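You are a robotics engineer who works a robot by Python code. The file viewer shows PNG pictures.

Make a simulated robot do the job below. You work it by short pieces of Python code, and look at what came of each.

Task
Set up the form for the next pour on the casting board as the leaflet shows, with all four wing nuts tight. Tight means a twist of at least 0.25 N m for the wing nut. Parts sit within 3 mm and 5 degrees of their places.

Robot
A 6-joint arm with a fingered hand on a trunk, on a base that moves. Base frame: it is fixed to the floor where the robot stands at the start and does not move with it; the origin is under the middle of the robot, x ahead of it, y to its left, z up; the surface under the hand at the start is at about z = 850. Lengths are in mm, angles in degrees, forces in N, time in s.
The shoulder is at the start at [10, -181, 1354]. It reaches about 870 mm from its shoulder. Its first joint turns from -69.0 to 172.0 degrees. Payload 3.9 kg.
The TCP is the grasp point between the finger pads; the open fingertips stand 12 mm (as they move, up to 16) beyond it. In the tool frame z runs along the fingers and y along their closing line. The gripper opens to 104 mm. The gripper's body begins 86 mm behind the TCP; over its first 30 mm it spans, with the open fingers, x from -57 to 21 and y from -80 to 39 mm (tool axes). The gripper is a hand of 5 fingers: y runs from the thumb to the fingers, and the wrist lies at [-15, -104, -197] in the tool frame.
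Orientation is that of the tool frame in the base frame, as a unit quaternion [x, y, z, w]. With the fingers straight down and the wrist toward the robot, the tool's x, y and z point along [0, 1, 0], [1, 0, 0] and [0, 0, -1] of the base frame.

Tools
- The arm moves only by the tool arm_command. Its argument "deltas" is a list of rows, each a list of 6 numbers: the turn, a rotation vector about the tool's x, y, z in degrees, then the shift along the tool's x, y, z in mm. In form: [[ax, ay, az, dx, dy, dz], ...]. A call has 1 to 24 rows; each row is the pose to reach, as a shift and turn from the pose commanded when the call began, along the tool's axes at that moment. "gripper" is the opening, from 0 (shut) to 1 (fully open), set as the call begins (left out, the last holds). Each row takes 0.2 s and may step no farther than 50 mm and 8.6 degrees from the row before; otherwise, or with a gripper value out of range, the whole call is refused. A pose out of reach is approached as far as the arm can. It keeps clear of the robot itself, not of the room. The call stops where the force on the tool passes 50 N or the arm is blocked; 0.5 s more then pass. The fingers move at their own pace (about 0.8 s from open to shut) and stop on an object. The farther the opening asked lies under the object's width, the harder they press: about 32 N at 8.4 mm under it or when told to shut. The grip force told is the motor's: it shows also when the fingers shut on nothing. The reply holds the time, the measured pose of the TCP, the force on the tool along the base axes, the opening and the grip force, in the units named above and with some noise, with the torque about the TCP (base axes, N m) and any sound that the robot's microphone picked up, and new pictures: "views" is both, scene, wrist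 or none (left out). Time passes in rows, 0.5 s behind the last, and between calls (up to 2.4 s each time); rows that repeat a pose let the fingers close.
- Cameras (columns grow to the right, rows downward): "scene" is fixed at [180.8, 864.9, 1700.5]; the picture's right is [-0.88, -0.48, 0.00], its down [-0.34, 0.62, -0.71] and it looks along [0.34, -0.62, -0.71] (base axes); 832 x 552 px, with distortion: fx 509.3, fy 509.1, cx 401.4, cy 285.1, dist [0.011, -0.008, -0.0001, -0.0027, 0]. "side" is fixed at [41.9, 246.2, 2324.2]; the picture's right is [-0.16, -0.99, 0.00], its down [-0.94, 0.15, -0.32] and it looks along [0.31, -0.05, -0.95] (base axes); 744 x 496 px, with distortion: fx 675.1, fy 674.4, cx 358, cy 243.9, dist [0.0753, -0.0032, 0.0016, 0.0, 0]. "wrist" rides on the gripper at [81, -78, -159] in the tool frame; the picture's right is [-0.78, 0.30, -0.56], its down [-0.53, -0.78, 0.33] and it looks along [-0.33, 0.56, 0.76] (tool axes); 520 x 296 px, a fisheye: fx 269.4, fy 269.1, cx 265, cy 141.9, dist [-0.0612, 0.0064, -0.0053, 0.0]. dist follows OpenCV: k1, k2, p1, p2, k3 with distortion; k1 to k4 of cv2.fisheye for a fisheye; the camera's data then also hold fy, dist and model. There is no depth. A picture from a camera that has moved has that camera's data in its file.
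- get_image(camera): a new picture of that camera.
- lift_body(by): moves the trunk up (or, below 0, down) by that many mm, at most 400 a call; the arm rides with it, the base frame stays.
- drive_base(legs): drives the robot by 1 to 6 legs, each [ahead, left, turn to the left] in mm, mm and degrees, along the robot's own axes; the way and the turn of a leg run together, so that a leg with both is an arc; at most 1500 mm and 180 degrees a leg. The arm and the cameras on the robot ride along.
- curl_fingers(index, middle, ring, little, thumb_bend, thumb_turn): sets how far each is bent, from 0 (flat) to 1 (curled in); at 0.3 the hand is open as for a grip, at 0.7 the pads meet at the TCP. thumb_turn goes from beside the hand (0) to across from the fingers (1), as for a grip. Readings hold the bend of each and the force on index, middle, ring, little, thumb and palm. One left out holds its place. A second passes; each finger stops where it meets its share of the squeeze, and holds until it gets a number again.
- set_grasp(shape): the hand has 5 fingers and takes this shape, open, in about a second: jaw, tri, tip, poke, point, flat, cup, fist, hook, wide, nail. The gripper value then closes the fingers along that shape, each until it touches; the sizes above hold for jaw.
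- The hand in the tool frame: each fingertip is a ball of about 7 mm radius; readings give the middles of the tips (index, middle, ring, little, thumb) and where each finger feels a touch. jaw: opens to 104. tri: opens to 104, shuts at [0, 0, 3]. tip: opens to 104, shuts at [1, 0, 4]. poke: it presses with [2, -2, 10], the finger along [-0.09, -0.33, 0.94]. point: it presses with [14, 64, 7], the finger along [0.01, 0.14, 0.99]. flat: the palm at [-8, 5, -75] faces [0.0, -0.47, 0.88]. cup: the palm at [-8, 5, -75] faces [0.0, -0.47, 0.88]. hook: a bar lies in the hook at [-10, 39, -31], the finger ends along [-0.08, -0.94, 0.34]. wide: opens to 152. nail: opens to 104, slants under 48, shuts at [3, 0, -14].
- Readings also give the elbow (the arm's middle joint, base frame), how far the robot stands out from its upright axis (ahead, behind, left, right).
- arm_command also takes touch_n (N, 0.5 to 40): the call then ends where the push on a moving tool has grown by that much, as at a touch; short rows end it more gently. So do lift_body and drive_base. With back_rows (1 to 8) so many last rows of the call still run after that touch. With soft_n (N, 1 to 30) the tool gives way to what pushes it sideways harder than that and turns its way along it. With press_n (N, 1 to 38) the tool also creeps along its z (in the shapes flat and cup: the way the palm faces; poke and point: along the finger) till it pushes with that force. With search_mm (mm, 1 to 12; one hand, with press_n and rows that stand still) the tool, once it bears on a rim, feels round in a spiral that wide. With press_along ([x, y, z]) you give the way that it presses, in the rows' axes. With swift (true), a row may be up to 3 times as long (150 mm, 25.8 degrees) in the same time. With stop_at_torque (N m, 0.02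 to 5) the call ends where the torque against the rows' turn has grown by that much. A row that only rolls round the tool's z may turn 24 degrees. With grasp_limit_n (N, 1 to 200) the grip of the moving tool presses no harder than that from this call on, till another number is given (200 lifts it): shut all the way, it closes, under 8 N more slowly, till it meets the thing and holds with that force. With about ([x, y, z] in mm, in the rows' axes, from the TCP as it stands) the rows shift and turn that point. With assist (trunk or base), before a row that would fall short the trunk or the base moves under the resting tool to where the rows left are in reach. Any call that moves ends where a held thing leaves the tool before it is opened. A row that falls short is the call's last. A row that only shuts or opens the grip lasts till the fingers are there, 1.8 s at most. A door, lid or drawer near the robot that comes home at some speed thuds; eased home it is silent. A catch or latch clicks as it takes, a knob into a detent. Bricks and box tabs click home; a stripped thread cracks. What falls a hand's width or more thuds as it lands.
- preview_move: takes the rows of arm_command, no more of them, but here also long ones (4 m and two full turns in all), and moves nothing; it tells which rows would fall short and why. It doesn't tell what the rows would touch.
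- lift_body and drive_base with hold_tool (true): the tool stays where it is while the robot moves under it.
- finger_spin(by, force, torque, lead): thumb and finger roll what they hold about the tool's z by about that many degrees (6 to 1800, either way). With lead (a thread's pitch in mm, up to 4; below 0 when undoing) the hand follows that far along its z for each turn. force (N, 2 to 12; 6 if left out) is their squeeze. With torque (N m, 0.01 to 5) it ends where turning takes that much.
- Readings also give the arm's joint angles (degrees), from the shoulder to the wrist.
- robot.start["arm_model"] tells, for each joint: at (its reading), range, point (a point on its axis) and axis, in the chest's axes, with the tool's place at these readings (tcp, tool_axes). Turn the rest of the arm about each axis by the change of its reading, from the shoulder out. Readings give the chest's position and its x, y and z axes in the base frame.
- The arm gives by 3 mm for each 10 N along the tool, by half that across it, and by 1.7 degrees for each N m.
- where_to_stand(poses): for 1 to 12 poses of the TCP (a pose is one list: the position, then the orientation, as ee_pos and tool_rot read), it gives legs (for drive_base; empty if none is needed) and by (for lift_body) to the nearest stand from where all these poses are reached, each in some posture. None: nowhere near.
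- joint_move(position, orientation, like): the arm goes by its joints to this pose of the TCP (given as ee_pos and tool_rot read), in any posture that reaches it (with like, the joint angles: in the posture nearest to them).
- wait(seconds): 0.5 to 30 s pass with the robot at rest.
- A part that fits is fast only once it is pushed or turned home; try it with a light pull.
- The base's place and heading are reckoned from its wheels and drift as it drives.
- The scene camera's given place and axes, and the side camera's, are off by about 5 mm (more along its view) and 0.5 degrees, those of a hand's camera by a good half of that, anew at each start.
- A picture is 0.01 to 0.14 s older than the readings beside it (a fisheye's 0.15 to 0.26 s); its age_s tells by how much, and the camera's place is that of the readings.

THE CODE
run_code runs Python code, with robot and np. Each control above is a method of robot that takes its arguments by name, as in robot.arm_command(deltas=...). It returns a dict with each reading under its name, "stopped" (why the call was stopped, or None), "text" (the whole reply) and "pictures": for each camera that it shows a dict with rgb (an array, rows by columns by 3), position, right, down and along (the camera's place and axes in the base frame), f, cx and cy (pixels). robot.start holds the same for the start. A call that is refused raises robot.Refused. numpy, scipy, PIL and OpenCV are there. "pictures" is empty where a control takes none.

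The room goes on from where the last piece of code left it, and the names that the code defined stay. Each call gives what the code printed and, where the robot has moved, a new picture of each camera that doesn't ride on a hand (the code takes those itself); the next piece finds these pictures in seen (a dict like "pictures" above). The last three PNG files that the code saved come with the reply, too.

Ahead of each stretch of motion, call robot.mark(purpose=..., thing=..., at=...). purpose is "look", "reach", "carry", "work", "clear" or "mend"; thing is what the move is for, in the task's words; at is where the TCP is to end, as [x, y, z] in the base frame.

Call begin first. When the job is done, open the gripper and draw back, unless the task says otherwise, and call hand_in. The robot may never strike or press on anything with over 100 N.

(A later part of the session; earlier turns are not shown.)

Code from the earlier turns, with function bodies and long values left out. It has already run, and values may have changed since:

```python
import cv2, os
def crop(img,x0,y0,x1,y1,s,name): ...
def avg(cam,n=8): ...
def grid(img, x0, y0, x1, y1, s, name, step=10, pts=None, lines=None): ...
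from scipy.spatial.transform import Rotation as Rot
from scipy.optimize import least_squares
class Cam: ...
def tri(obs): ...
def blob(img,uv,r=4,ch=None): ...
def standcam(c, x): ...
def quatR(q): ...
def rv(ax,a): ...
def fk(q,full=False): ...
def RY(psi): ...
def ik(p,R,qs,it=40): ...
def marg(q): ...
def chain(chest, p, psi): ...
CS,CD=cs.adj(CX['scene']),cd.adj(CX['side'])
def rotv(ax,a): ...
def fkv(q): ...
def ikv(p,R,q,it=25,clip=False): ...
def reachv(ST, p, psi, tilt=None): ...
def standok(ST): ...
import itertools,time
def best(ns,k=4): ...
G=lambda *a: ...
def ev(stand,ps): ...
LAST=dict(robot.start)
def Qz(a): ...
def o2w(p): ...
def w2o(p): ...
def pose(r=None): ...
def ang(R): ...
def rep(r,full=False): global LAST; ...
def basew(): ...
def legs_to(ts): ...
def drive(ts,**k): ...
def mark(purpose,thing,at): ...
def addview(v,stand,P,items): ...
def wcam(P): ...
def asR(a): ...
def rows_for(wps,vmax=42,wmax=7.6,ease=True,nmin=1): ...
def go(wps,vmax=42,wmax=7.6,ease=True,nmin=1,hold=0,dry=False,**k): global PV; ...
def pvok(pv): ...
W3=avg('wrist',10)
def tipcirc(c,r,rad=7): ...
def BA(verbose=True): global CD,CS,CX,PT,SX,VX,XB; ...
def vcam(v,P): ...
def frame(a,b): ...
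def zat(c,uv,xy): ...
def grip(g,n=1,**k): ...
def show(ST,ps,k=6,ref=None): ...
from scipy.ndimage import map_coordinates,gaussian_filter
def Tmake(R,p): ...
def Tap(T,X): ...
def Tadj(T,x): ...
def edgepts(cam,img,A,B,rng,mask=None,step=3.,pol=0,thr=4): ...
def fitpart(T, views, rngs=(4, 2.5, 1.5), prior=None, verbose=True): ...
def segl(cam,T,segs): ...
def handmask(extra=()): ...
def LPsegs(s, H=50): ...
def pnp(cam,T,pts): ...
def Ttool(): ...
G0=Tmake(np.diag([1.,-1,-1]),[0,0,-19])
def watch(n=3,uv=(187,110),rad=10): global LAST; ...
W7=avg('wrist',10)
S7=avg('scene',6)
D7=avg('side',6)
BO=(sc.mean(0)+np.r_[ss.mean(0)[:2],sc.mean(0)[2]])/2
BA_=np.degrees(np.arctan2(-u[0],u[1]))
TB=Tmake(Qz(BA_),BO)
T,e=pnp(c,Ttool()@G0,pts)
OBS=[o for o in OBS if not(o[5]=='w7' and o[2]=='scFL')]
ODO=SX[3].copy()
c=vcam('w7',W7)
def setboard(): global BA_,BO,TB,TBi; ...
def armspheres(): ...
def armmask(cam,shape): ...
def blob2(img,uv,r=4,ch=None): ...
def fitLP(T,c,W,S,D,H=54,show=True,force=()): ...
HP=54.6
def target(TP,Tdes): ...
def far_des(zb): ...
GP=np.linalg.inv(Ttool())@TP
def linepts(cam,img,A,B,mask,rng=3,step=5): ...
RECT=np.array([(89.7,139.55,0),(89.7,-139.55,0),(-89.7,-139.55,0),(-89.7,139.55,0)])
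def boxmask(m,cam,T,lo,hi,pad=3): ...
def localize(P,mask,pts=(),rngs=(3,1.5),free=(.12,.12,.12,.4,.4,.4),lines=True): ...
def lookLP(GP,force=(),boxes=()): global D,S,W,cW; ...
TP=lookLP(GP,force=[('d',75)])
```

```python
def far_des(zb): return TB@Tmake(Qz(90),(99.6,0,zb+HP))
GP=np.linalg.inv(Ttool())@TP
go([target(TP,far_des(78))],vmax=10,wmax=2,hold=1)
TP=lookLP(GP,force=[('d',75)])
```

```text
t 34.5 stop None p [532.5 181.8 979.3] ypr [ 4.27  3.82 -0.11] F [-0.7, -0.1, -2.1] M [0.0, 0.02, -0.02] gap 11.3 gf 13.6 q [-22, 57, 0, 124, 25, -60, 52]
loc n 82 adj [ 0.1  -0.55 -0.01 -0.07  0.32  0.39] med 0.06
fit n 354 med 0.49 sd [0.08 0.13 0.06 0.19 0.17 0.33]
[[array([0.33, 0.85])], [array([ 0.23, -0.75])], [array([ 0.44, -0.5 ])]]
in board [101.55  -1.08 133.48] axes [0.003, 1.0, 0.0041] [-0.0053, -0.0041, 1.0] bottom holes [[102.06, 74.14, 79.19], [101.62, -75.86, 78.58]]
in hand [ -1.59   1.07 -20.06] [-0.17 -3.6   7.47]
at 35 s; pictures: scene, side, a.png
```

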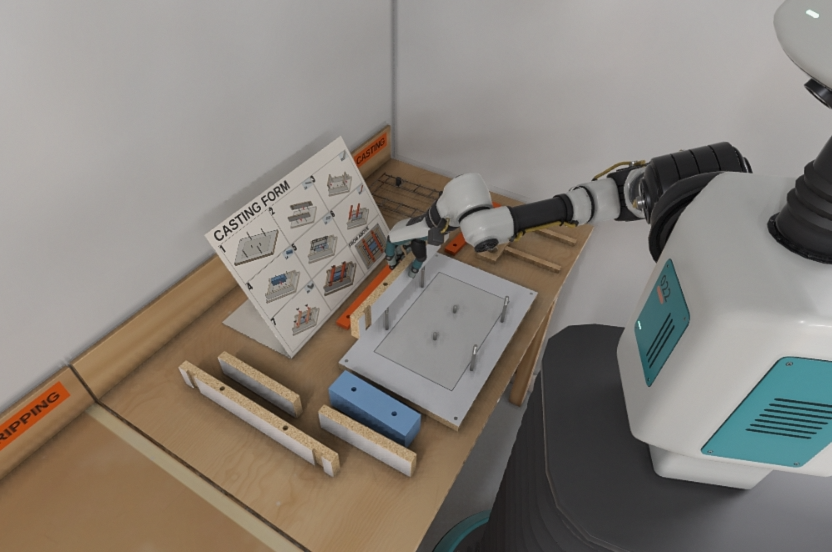

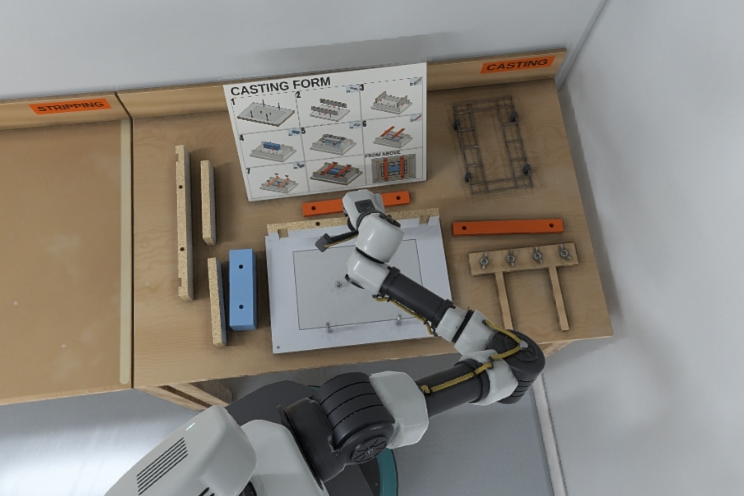

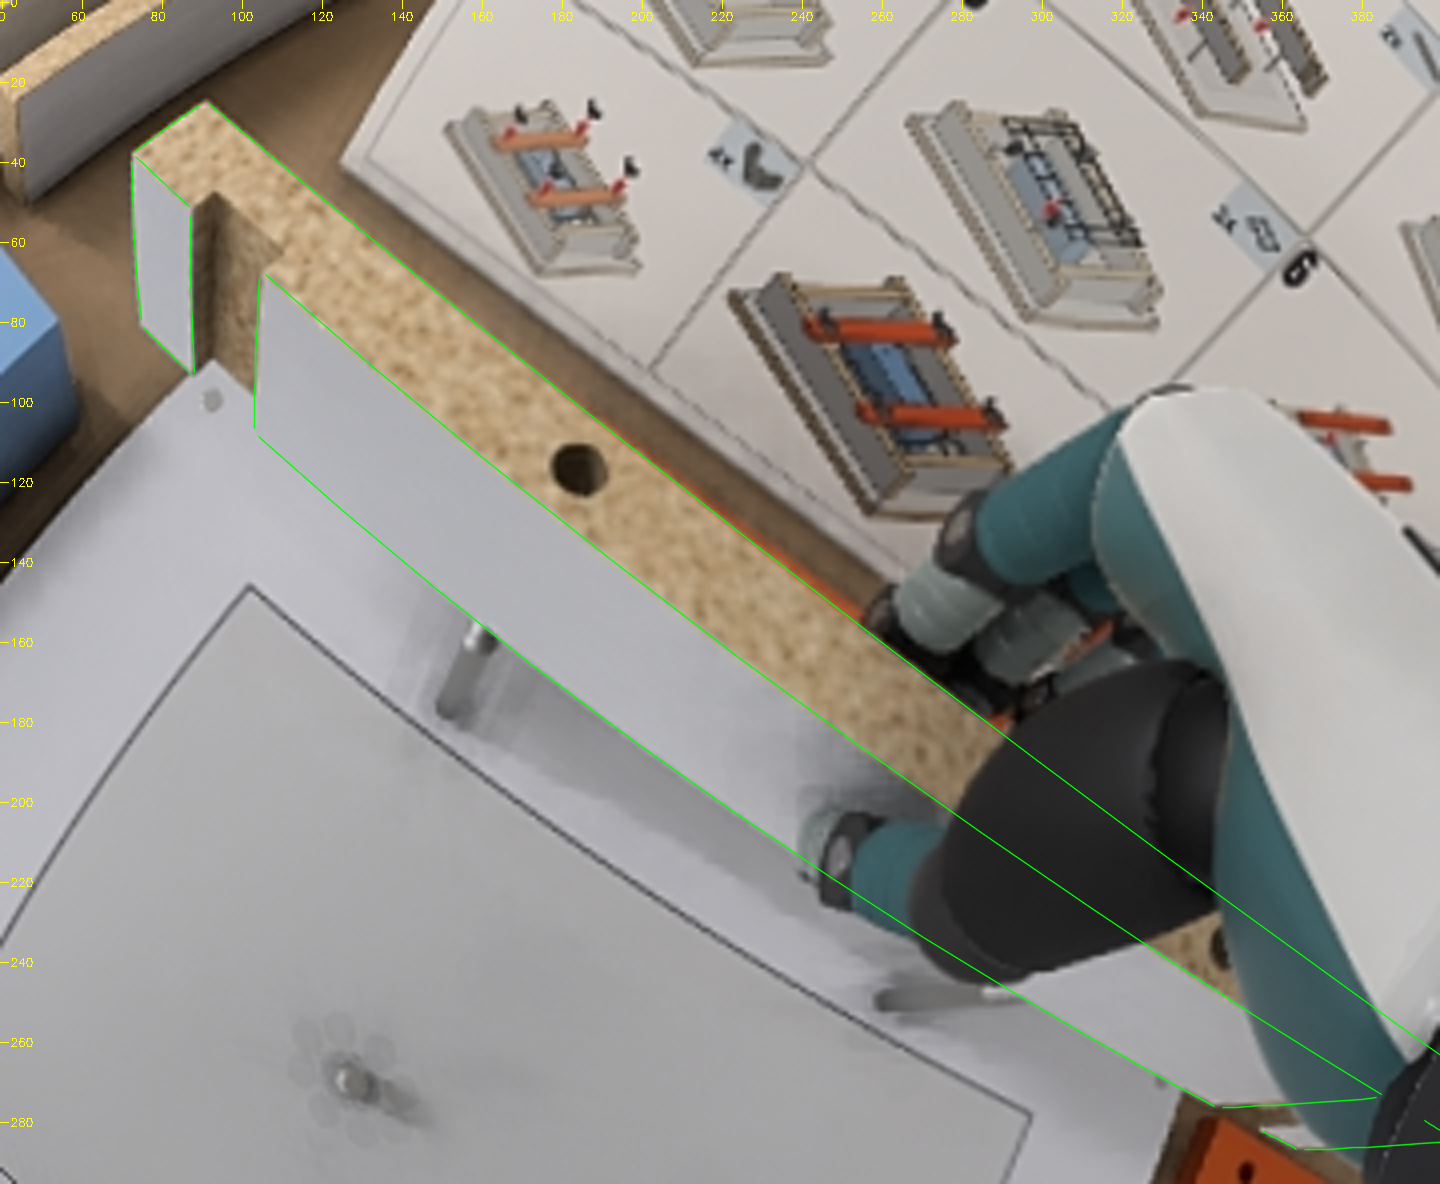

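```python
def cylpts(cam,img,A,B,rad,mask,step=3):
    # axis points of a thin cylinder, from its two silhouette edges
    g=gaussian_filter(img.astype(float).mean(2),.5); n=max(2,int(np.linalg.norm(cam.proj(A)-cam.proj(B))/step)); out=[]
    for t in (np.arange(n)+.5)/n:
        X=A+t*(B-A); u=cam.proj(X); tg=cam.proj(X+(B-A)*1e-3)-u; tg/=np.linalg.norm(tg); nn=np.array([-tg[1],tg[0]]); w=cam.f*rad/np.linalg.norm(X-cam.C)
        if not(8<u[0]<img.shape[1]-8 and 8<u[1]<img.shape[0]-8) or mask[int(u[1]),int(u[0])]: continue
        s=np.arange(-w-4,w+4.01,.1); pr=map_coordinates(g,[u[1]+s*nn[1],u[0]+s*nn[0]],order=1); d=np.gradient(gaussian_filter(pr,3))*10
        l=np.argmin(np.where(s<0,d,99)); r=np.argmax(np.where(s>0,d,-99))
        if d[l]<-6 and d[r]>6 and abs(s[r]-s[l]-2*w)<1.8: out.append((X,u+nn*(s[l]+s[r])/2,nn))
    return out
STUD=[(99.75,75),(99.75,-75),(-99.75,75),(-99.75,-75)]
SCREW=[(123.15,188.4,0),(123.15,-188.4,0),(-123.15,188.4,0),(-123.15,-188.4,0)]
def boardfeats(c,img,mask,rng,extra=(),lines=True,studz=(8,50)):
    R_=Tap(TB,RECT); E=sum([linepts(c,img,R_[i],R_[(i+1)%4],mask,rng) for i in range(4)],[]) if lines else []
    if studz: 
        for s in STUD: E+=cylpts(c,img,Tap(TB,s+(studz[0],)),Tap(TB,s+(studz[1],)),4,mask)
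    P_=[]
    for X,rad,ch in [(Tap(TB,s),3.6,None) for s in SCREW]+list(extra):
        u=c.proj(X); r=c.f*rad/np.linalg.norm(X-c.C)+1.3
        if (X-c.C)@c.R[2]>0 and 6<u[0]<513 and 6<u[1]<289 and not mask[max(0,int(u[1]-r)):int(u[1]+r+1),max(0,int(u[0]-r)):int(u[0]+r+1)].any():
            b=blob2(img,u,r,ch)
            if np.linalg.norm(b-u)<rng+.5: P_.append((X,b,.2))
    return E,P_
def localize(P,mask,pts=(),rngs=(4,2,1.5),free=(.4,.4,.4,1.5,1.5,1.5),extra=(),**k):
    c0=wcam(P); c=c0
    for rng in rngs:
        E,P_=boardfeats(c,P['rgb'],mask,rng,extra,**k); P_=P_+list(pts)
        X=np.array([e[0] for e in E]);U=np.array([e[1] for e in E]);N=np.array([e[2] for e in E])
        def f(x):
            cc=c0.adj(x); r=[x/np.array(free)]
            if len(E): r.append(((cc.proj(X)-U)*N).sum(1)/.25)
            for Xw,uv,sg in P_: r.append((cc.proj(Xw)-uv)/sg)
            return np.concatenate(r)
        s=least_squares(f,np.zeros(6),loss='soft_l1',f_scale=1.5); c=c0.adj(s.x)
    print('loc n',len(E),len(P_),'adj',s.x,'med',np.median(np.abs(s.fun[6:])).round(2),'pts',[c.proj(Xw)-uv for Xw,uv,_ in P_],'sd',np.sqrt(np.diag(np.linalg.inv(s.jac.T@s.jac)))); return c
def refitLP(TP,force=(),boxes=(),extra=()):
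    global cW
    c=wcam(W); m=boxmask(handmask(),c,TP,(-180,-9,-55),(180,9,0),2)
    for b in boxes: m=boxmask(m,c,*b)
    cW=localize(W,m,extra=extra)
    T=fitpart(TP,[dict(cam=cW,img=W['rgb'],mask=handmask(),segs=LPsegs(1 if (cW.C-TP[:3,3])@TP[:3,1]>0 else -1,HP))],rngs=(7,4),prior=np.array([1,1,5,1,1,1.]),verbose=False)
    return fitLP(T,cW,W,S,D,H=HP,force=force)
EX=[(PT['b2L'],4.8,0),(PT['Bf'],5.2,None)]
TP=refitLP(TP,force=[('d',75)],extra=EX)
```

```text
loc n 87 1 adj [ 0.11 -0.67  0.02 -1.03  0.24  0.61] med 0.11 pts [array([-0.33,  0.16])] sd [0.12 0.11 0.06 0.5  0.61 0.43]
fit n 355 med 0.46 sd [0.08 0.12 0.06 0.18 0.16 0.31]
[[array([0.68, 1.11])], [array([ 0.24, -0.55])], [array([ 0.4 , -0.38])]]
in board [101.49  -0.95 133.11] axes [0.0025, 1.0, 0.0037] [-0.0064, -0.0037, 1.0] bottom holes [[102.02, 74.25, 78.79], [101.65, -75.75, 78.24]]
in hand [ -1.48   1.02 -19.68] [-0.23 -3.63  7.44]
at 35 s; pictures: a.png
```

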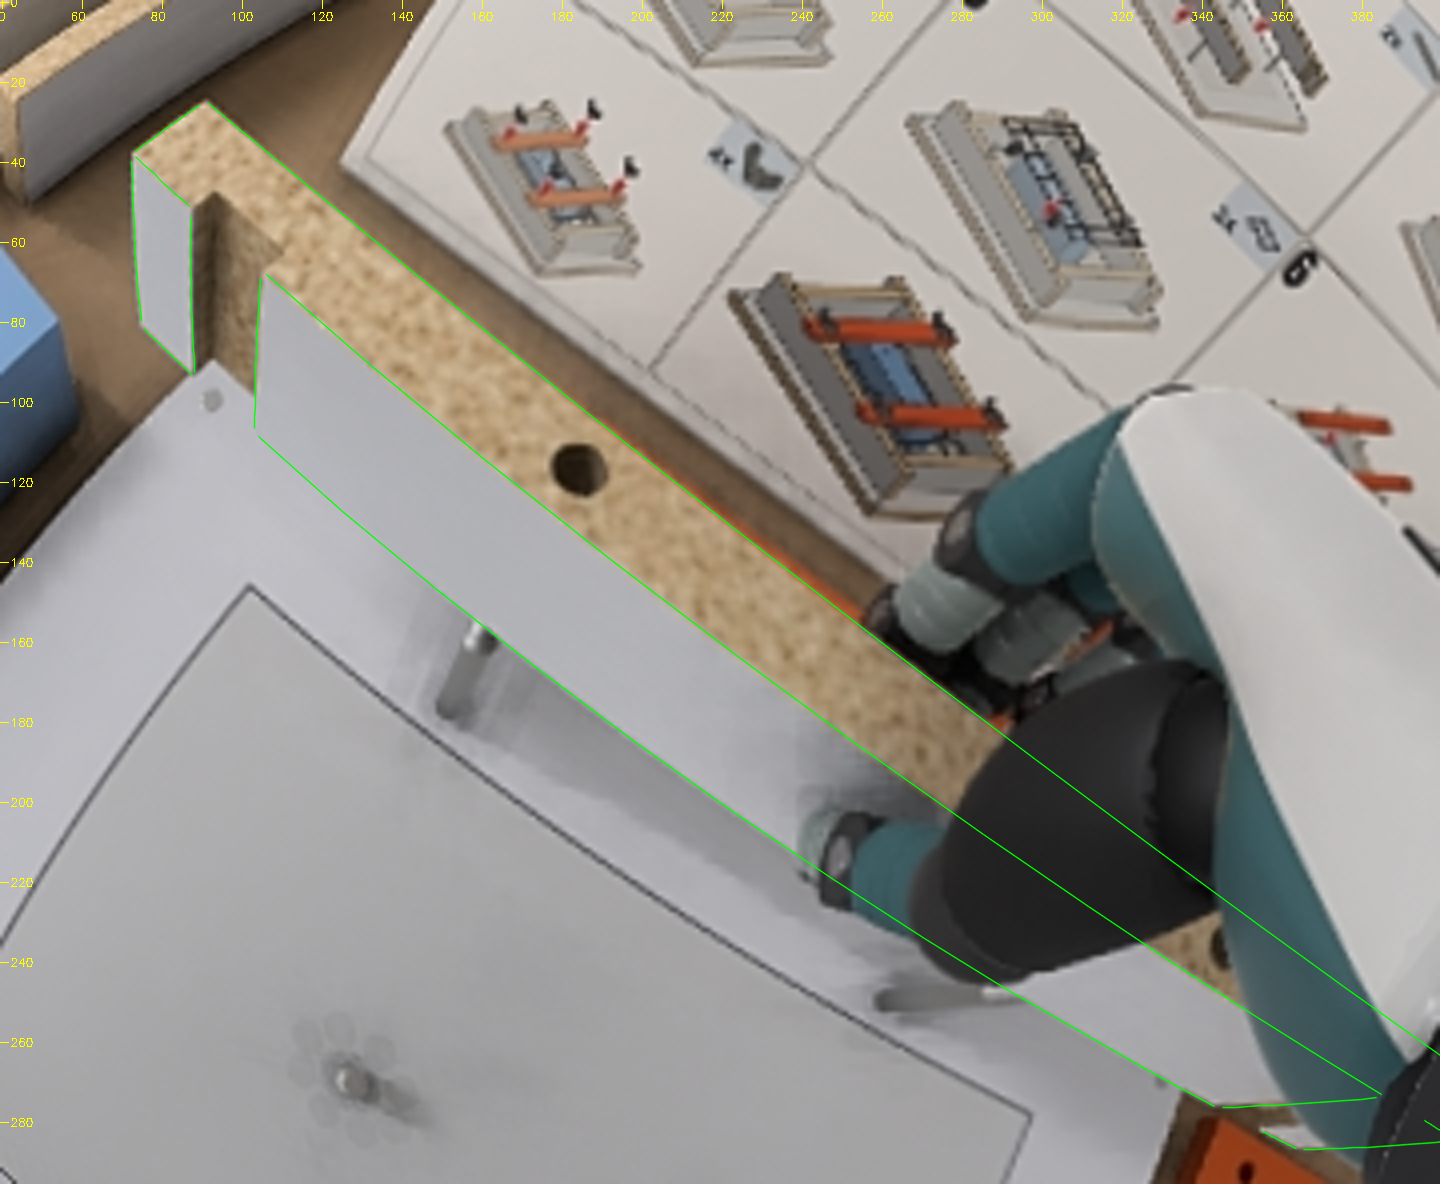

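```python
print(robot.get_image(camera='wrist')['text'])
Wold=W
rep(robot.wait(seconds=0.5))
W=avg('wrist',8);S=avg('scene',4);D=avg('side',4)
TP=refitLP(TP,force=[('d',75)],extra=EX)
print(blob2(W['rgb'],(92,99),4),blob2(Wold['rgb'],(92,99),4),cW.proj(Tap(TB,SCREW[0])))
grid(W['rgb'],120,130,200,200,12,'a.png',lines=[cW.proj(Tap(TB,[(99.75,75,0),(99.75,75,75)]))]+[cW.proj(Tap(TB,[(99.75+4*np.cos(a),75+4*np.sin(a),0) for a in np.linspace(0,6.3,30)]))])
grid(W['rgb'],245,220,325,285,12,'b.png',lines=[cW.proj(Tap(TB,[(99.75,-75,0),(99.75,-75,75)]))]+[cW.proj(Tap(TB,[(99.75+4*np.cos(a),-75+4*np.sin(a),0) for a in np.linspace(0,6.3,30)]))])
```

```text
taken
t 35.0 stop None p [532.6 182.1 979.5] ypr [ 4.27  3.82 -0.11] F [-0.2, -0.2, -2.8] M [0.0, -0.01, 0.02] gap 11.3 gf 14.2 q [-22, 57, 0, 124, 25, -60, 52]
loc n 88 1 adj [ 0.23 -0.08  0.05  0.62  0.84  0.  ] med 0.1 pts [array([-0.38,  0.17])] sd [0.12 0.1  0.06 0.47 0.61 0.41]
fit n 358 med 0.29 sd [0.08 0.09 0.04 0.09 0.13 0.24]
[[array([0.05, 0.55])], [array([ 0.29, -0.26])], [array([ 0.16, -0.02])]]
in board [100.66  -0.45 132.84] axes [-0.0008, 0.9999, 0.0141] [0.0027, -0.0141, 0.9999] bottom holes [[100.46, 75.31, 79.31], [100.57, -74.67, 77.19]]
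in hand [ -1.2    0.14 -19.2 ] [ 0.26 -3.    7.27]
[94.65 99.04] [92.78 99.6 ] [94.29 99.21]
at 35 s; pictures: scene, side, a.png, b.png
```

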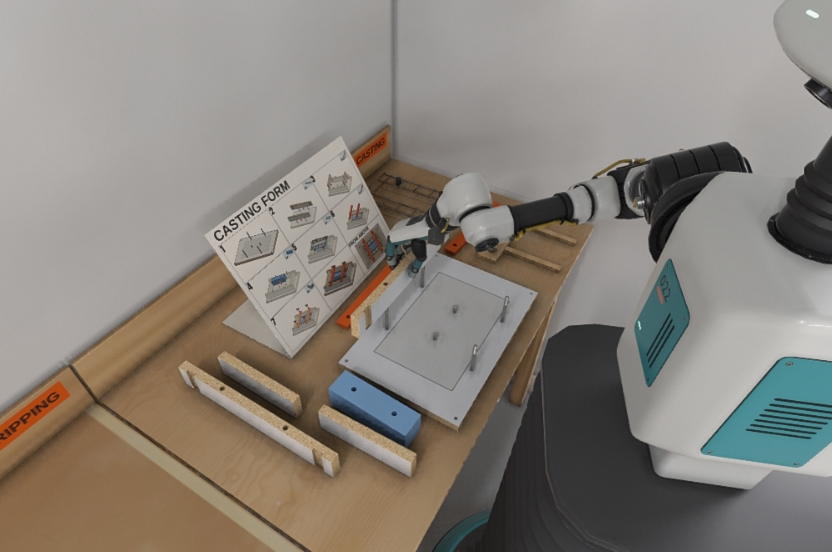

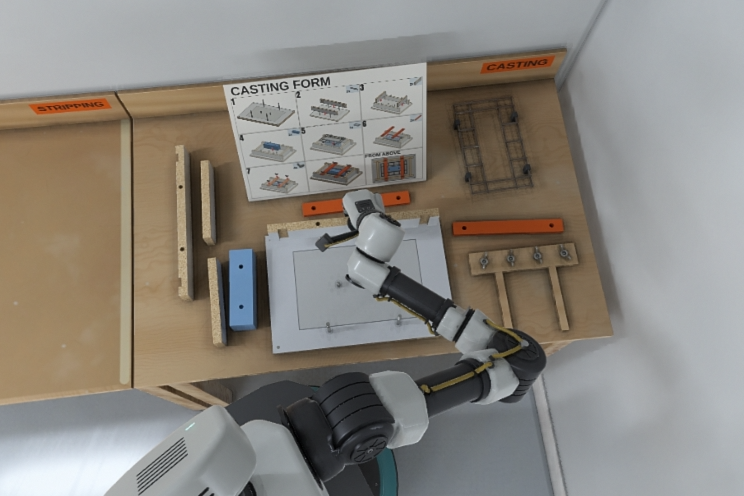

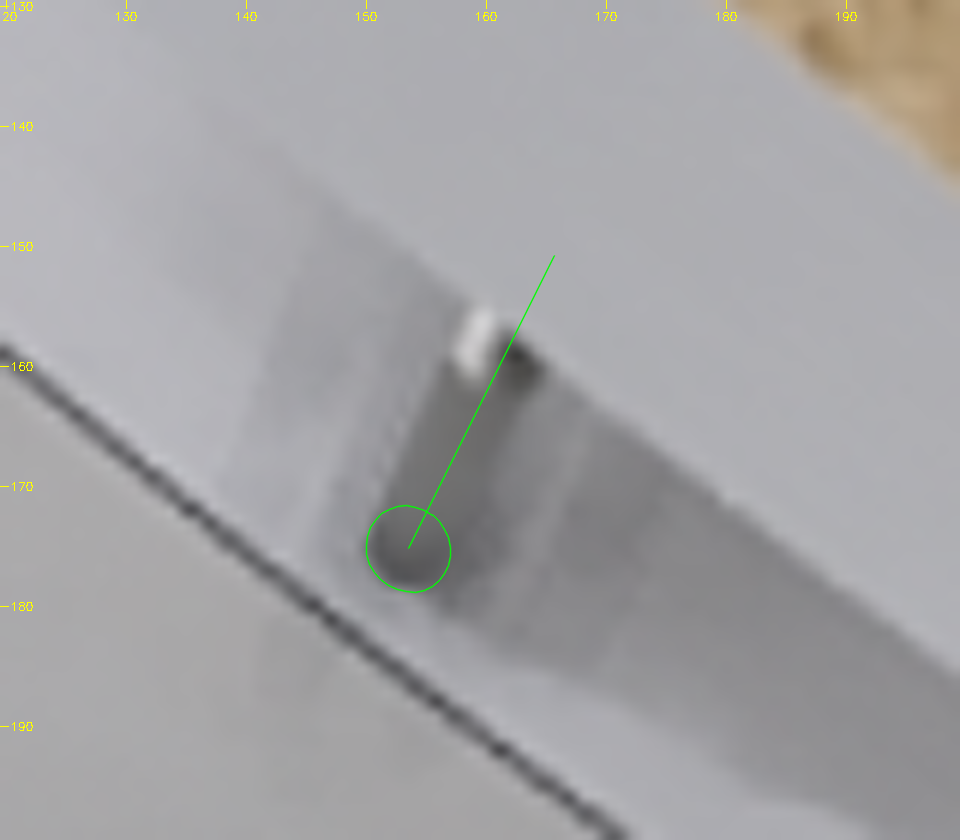

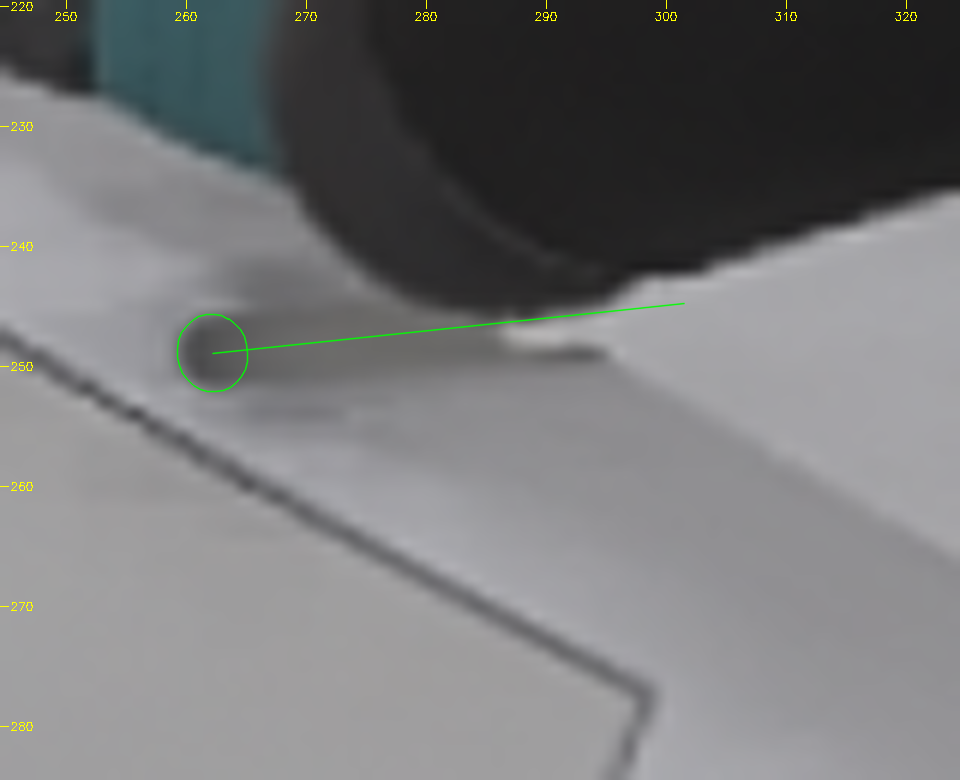

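```python
def far_des(zb): return TB@Tmake(Qz(90),(100,0,zb+HP))
GP=np.linalg.inv(Ttool())@TP
r=go([target(TP,far_des(75.5)),target(TP,far_des(60))],vmax=3,wmax=1,touch_n=4,ease=False)
print(TBi@(Ttool()@GP)[:,3]-[0,0,HP,0]); print(r['text'][:200])
```

```text
t 36.3 stop stopped in row 4: the force on the tool changed by as much as was asked; the commanded pose now lies on the row's line, as far along as the tool got p [531.9 182.2 976. ] ypr [ 4.26  2.61 -0.4 ] F [-0.4, -2.2, -2.8] M [-0.04, -0.02, -0.04] gap 11.6 gf 14.2 q [-20, 53, 0, 124, 23, -64, 49]
[99.84  0.01 74.79  1.  ]
t: 36.3
ee_pos: [538.1, 186.2, 976.0]
tool_rot: [0.678, 0.734, 0.019, -0.013]
wrist_force: [-0.4, -2.2, -2.8]
moment: [-0.04, -0.02, -0.04]
finger_gap: 11.6
grasp_force: 14.2
shape: jaw
bend: [0.65, 0
at 36 s; pictures: scene, side
```

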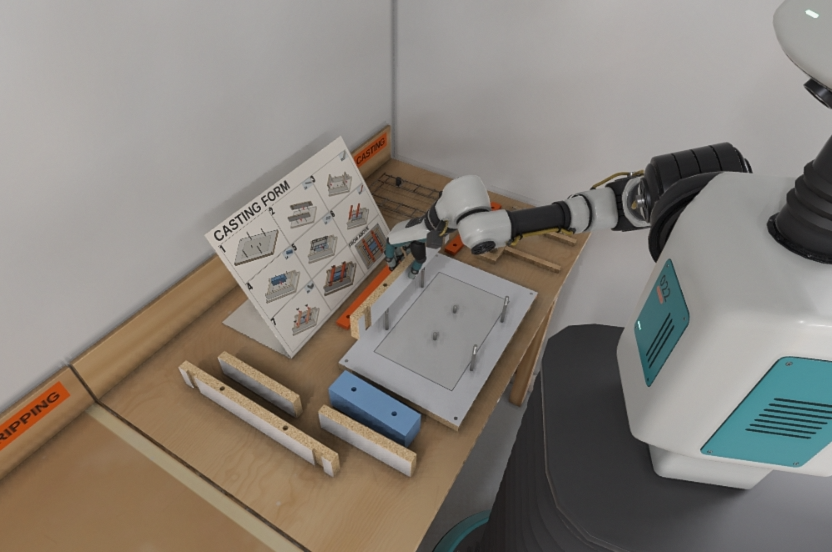

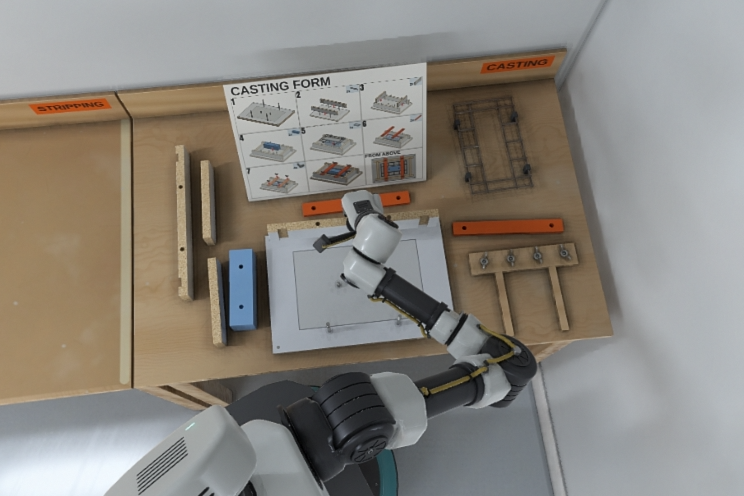

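```python
r=rep(robot.wait(seconds=0.5)); print(r['mean force'])
W=avg('wrist',8);S=avg('scene',4);D=avg('side',4)
TP=refitLP(Ttool()@GP,force=[('d',75)],extra=EX)
```

```text
t 36.8 stop None p [531.9 182.2 976.2] ypr [ 4.26  2.61 -0.4 ] F [-0.7, -2.2, -3.2] M [0.02, 0.04, -0.03] gap 11.6 gf 13.9 q [-20, 53, 0, 124, 23, -64, 49]
[-0.44, -1.35, -2.8]
loc n 86 1 adj [ 0.13 -0.07  0.07 -1.6   0.88  0.94] med 0.08 pts [array([-0.42,  0.1 ])] sd [0.12 0.1  0.06 0.47 0.6  0.41]
fit n 364 med 0.28 sd [0.07 0.07 0.03 0.1  0.11 0.19]
[[array([0.07, 0.56])], [array([ 0.22, -0.03])], [array([ 0.11, -0.01])]]
in board [101.27  -0.1  130.05] axes [0.006, 0.9998, 0.019] [0.0107, -0.0191, 0.9998] bottom holes [[101.14, 75.92, 76.89], [100.23, -74.05, 74.04]]
in hand [ -1.47   1.55 -19.66] [ 0.96 -1.48  7.67]
at 37 s; pictures: scene, side, a.png
```

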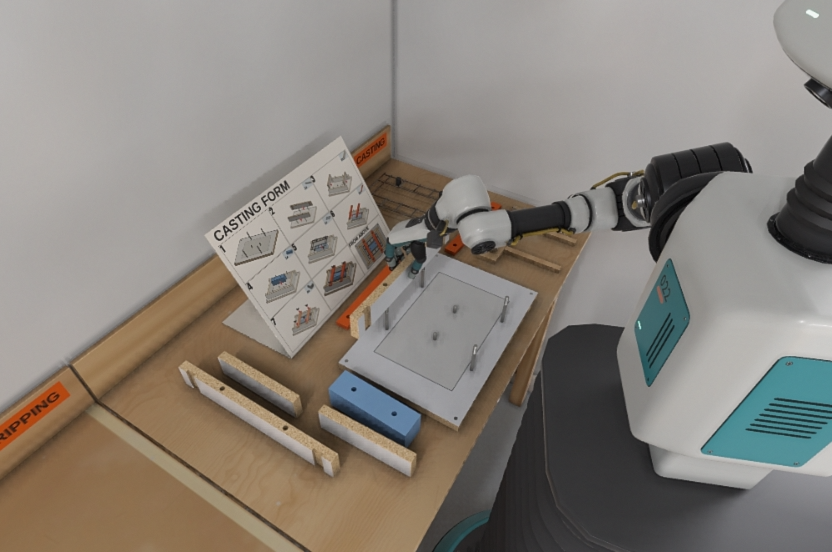

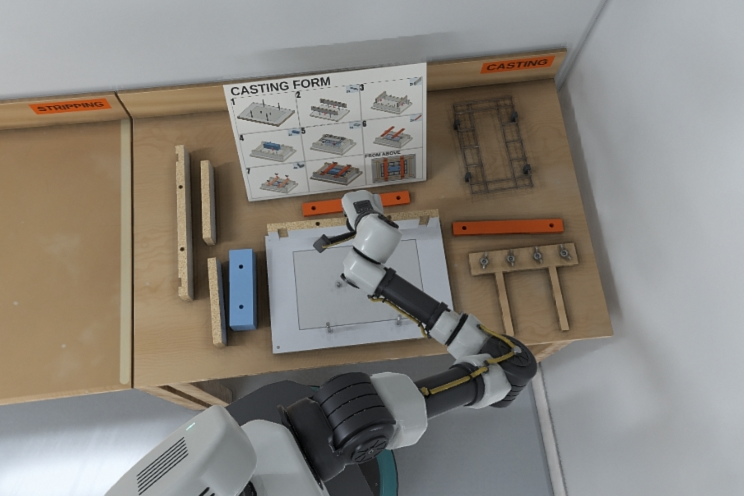

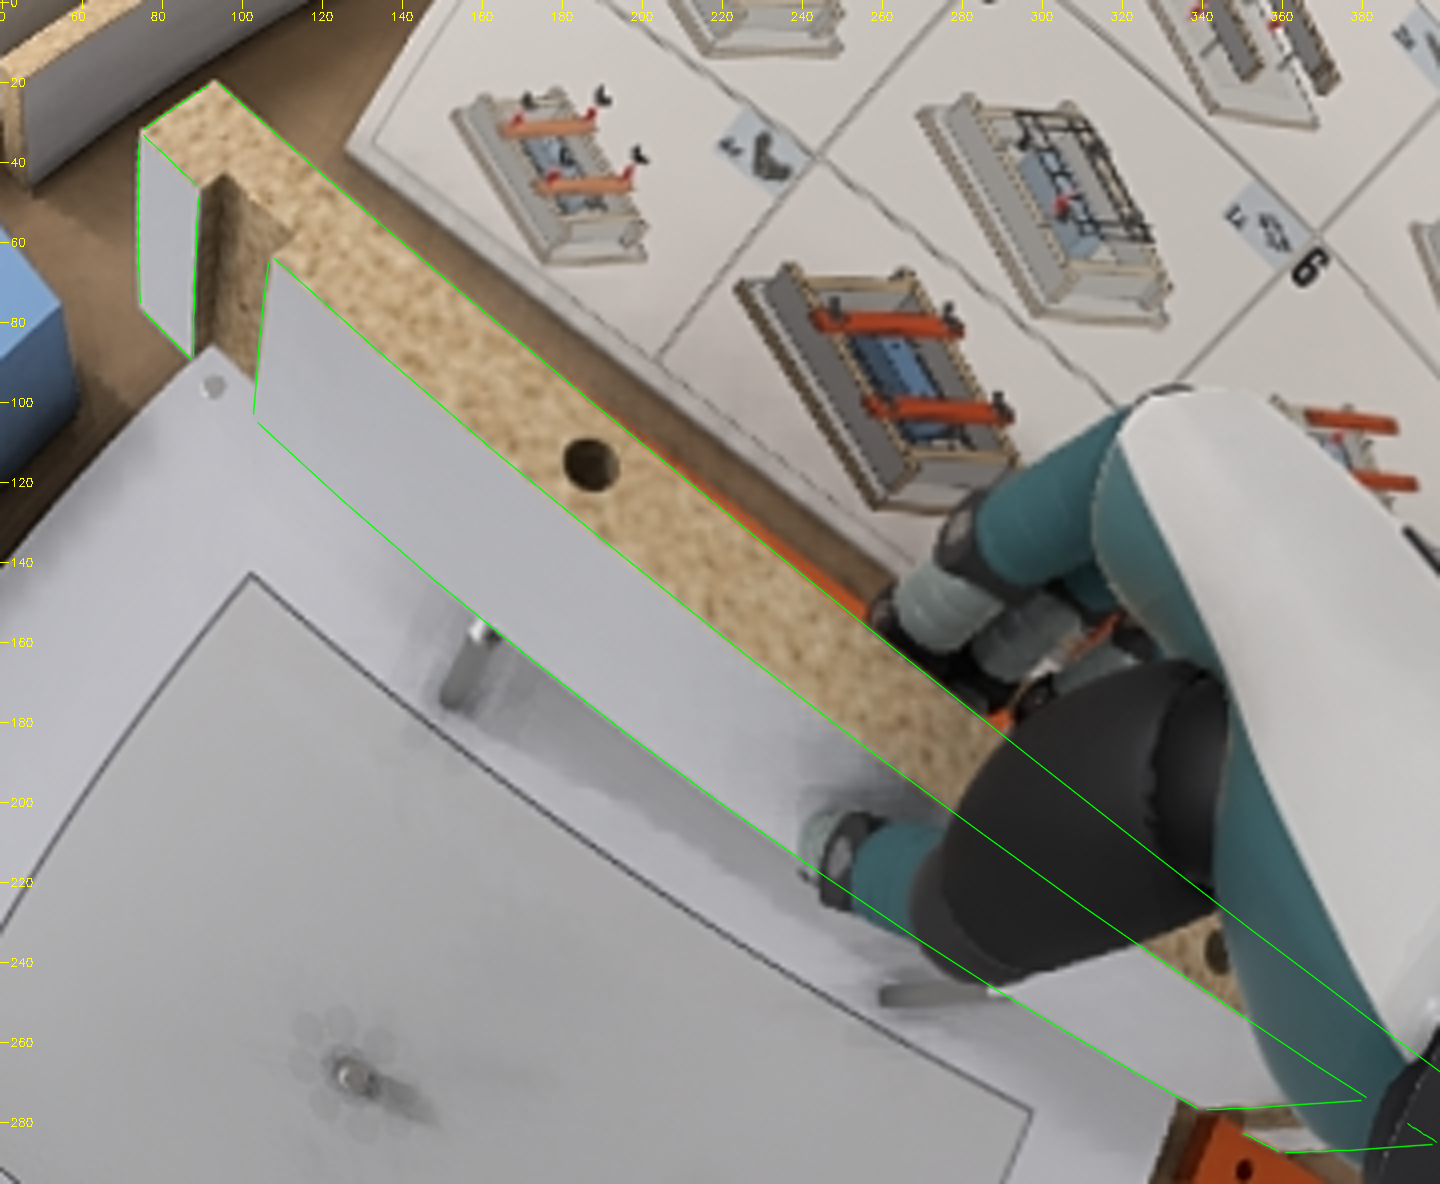

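```python
def shiftyaw(dxy,dyaw,dz=0,about=None,tilt=(0,0)):
    # a move given in board axes, about a board point (default: the TCP)
    p,R=pose(); a=p if about is None else Tap(TB,about); Q=Qz(dyaw)@Rot.from_rotvec(TB[:3,:3]@np.radians([tilt[0],tilt[1],0])).as_matrix()
    return Q@(p-a)+a+TB[:3,:3]@[dxy[0],dxy[1],dz],Q@R
GP=np.linalg.inv(Ttool())@TP
r=go([shiftyaw((-.8,-1.0),.4,0,(100,0,75))],hold=2); print(r.get('mean force'))
W=avg('wrist',8);S=avg('scene',4);D=avg('side',4)
TP=refitLP(Ttool()@GP,force=[('d',75)],extra=EX)
```

```text
t 37.8 stop None p [531.4 181.5 977. ] ypr [ 4.75  2.69 -0.3 ] F [0.6, 0.6, -2.8] M [0.01, -0.02, -0.04] gap 11.8 gf 14.0 q [-22, 55, 0, 124, 24, -62, 50]
[-0.26, -0.2, -2.38]
loc n 85 1 adj [ 0.14 -0.05  0.08 -0.51  1.43 -0.82] med 0.09 pts [array([-0.42,  0.04])] sd [0.13 0.1  0.06 0.44 0.65 0.45]
fit n 361 med 0.41 sd [0.08 0.08 0.03 0.11 0.11 0.21]
[[array([0.09, 0.52])], [array([ 0.26, -0.43])], [array([ 0.12, -0.16])]]
in board [ 99.63  -0.34 130.97] axes [0.0039, 1.0, 0.0032] [0.0032, -0.0032, 1.0] bottom holes [[99.75, 74.83, 76.61], [99.17, -75.16, 76.13]]
in hand [ -0.81   0.41 -19.76] [ 0.51 -2.49  8.02]
at 38 s; pictures: scene, side, a.png
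```

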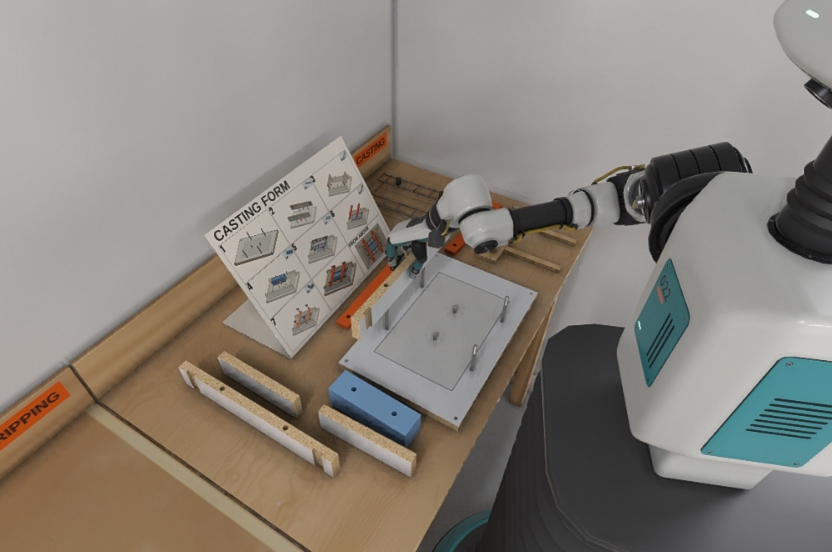

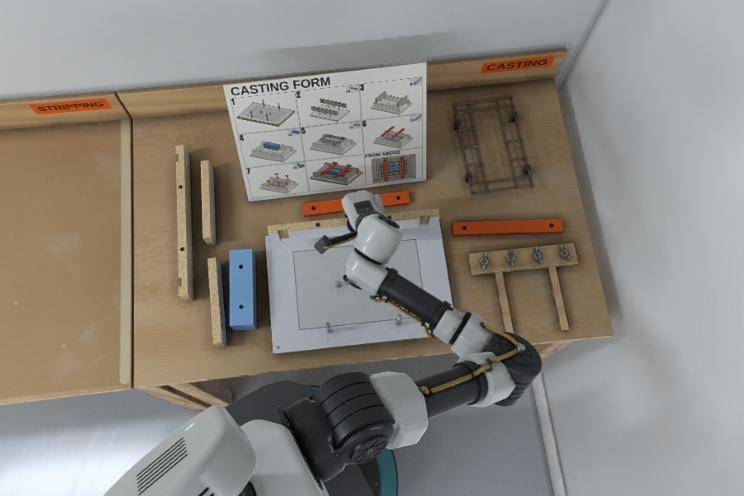

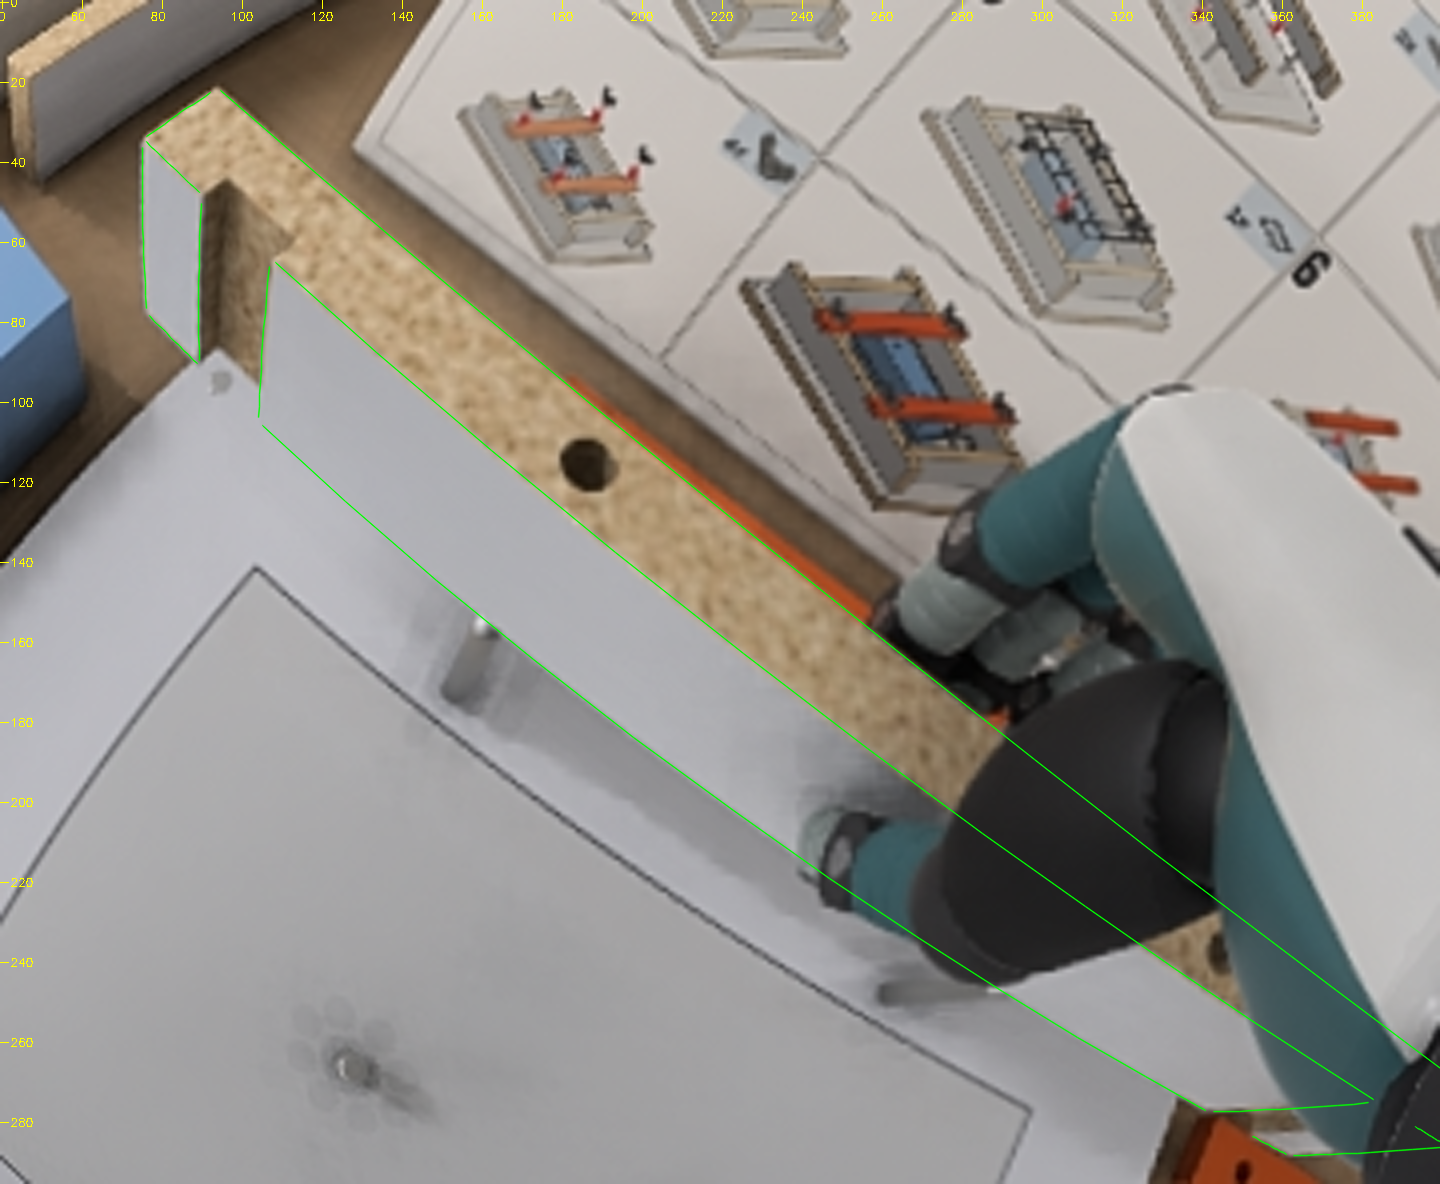

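```python
GP=np.linalg.inv(Ttool())@TP
r=go([shiftyaw((.3,0),0,-3),shiftyaw((.3,0),0,-16)],vmax=3,ease=False,touch_n=6)
print(Tap(TBi@Ttool()@GP,(0,0,-HP)))
```

```text
t 39.5 stop None p [531.7 181.  961.8] ypr [ 4.75  2.69 -0.3 ] F [-0.4, 1.0, -2.5] M [0.03, 0.02, 0.01] gap 10.7 gf 13.9 q [-20, 50, 0, 123, 22, -62, 46]
[99.78 -0.65 61.17]
at 40 s; pictures: scene, side
```

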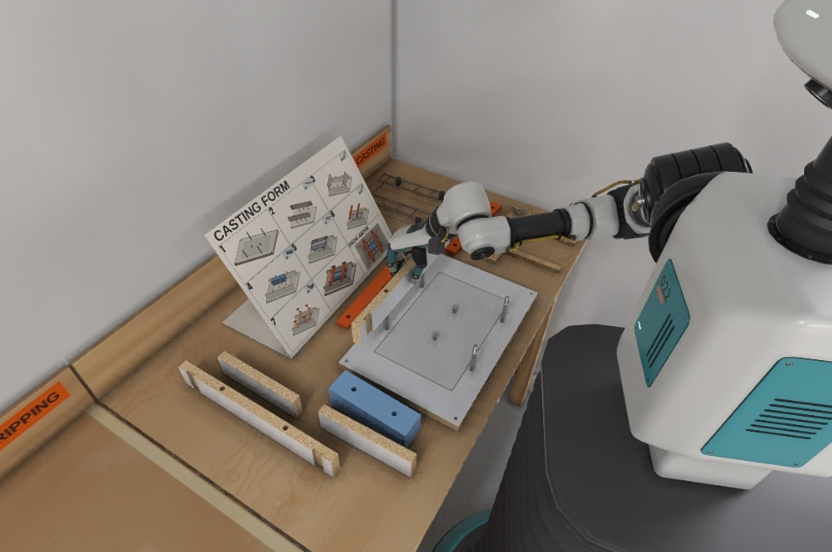

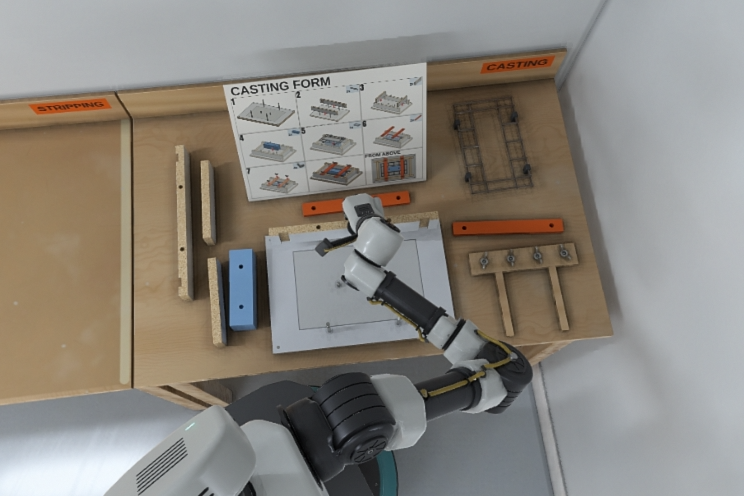

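```python
r=go([shiftyaw((0,.3),0,-65)],vmax=5,ease=False,touch_n=7)
print(Tap(TBi@Ttool()@GP,(0,0,-HP)))
W=avg('wrist',4);S=avg('scene',4);D=avg('side',4)
TP=refitLP(Ttool()@GP,force=[],extra=EX)
```

```text
t 43.0 stop stopped in row 14: the force on the tool changed by as much as was asked; the commanded pose now lies on the row's line, as far along as the tool got p [531.9 180.5 901.9] ypr [ 4.66  2.69 -0.3 ] F [-0.2, 0.3, 0.3] M [0.05, 0.0, -0.02] gap 10.8 gf 13.8 q [-17, 37, 0, 114, 17, -59, 35]
[100.    -1.14   1.27]
loc n 32 0 adj [ 0.09  0.09 -0.05 -0.36  0.76  1.2 ] med 0.06 pts [] sd [0.24 0.3  0.26 1.29 1.3  1.07]
fit n 347 med 0.38 sd [0.08 0.08 0.04 0.12 0.13 0.24]
[[array([-3.34, -0.04])], [array([-1.83,  1.26])], []]
in board [99.82 -1.25 54.16] axes [-0.0021, 1.0, 0.0026] [0.001, -0.0026, 1.0] bottom holes [[99.61, 73.89, -0.24], [99.93, -76.1, -0.64]]
in hand [ -0.78   0.05 -18.05] [ 0.39 -2.53  7.59]
at 43 s; pictures: scene, side, a.png
```

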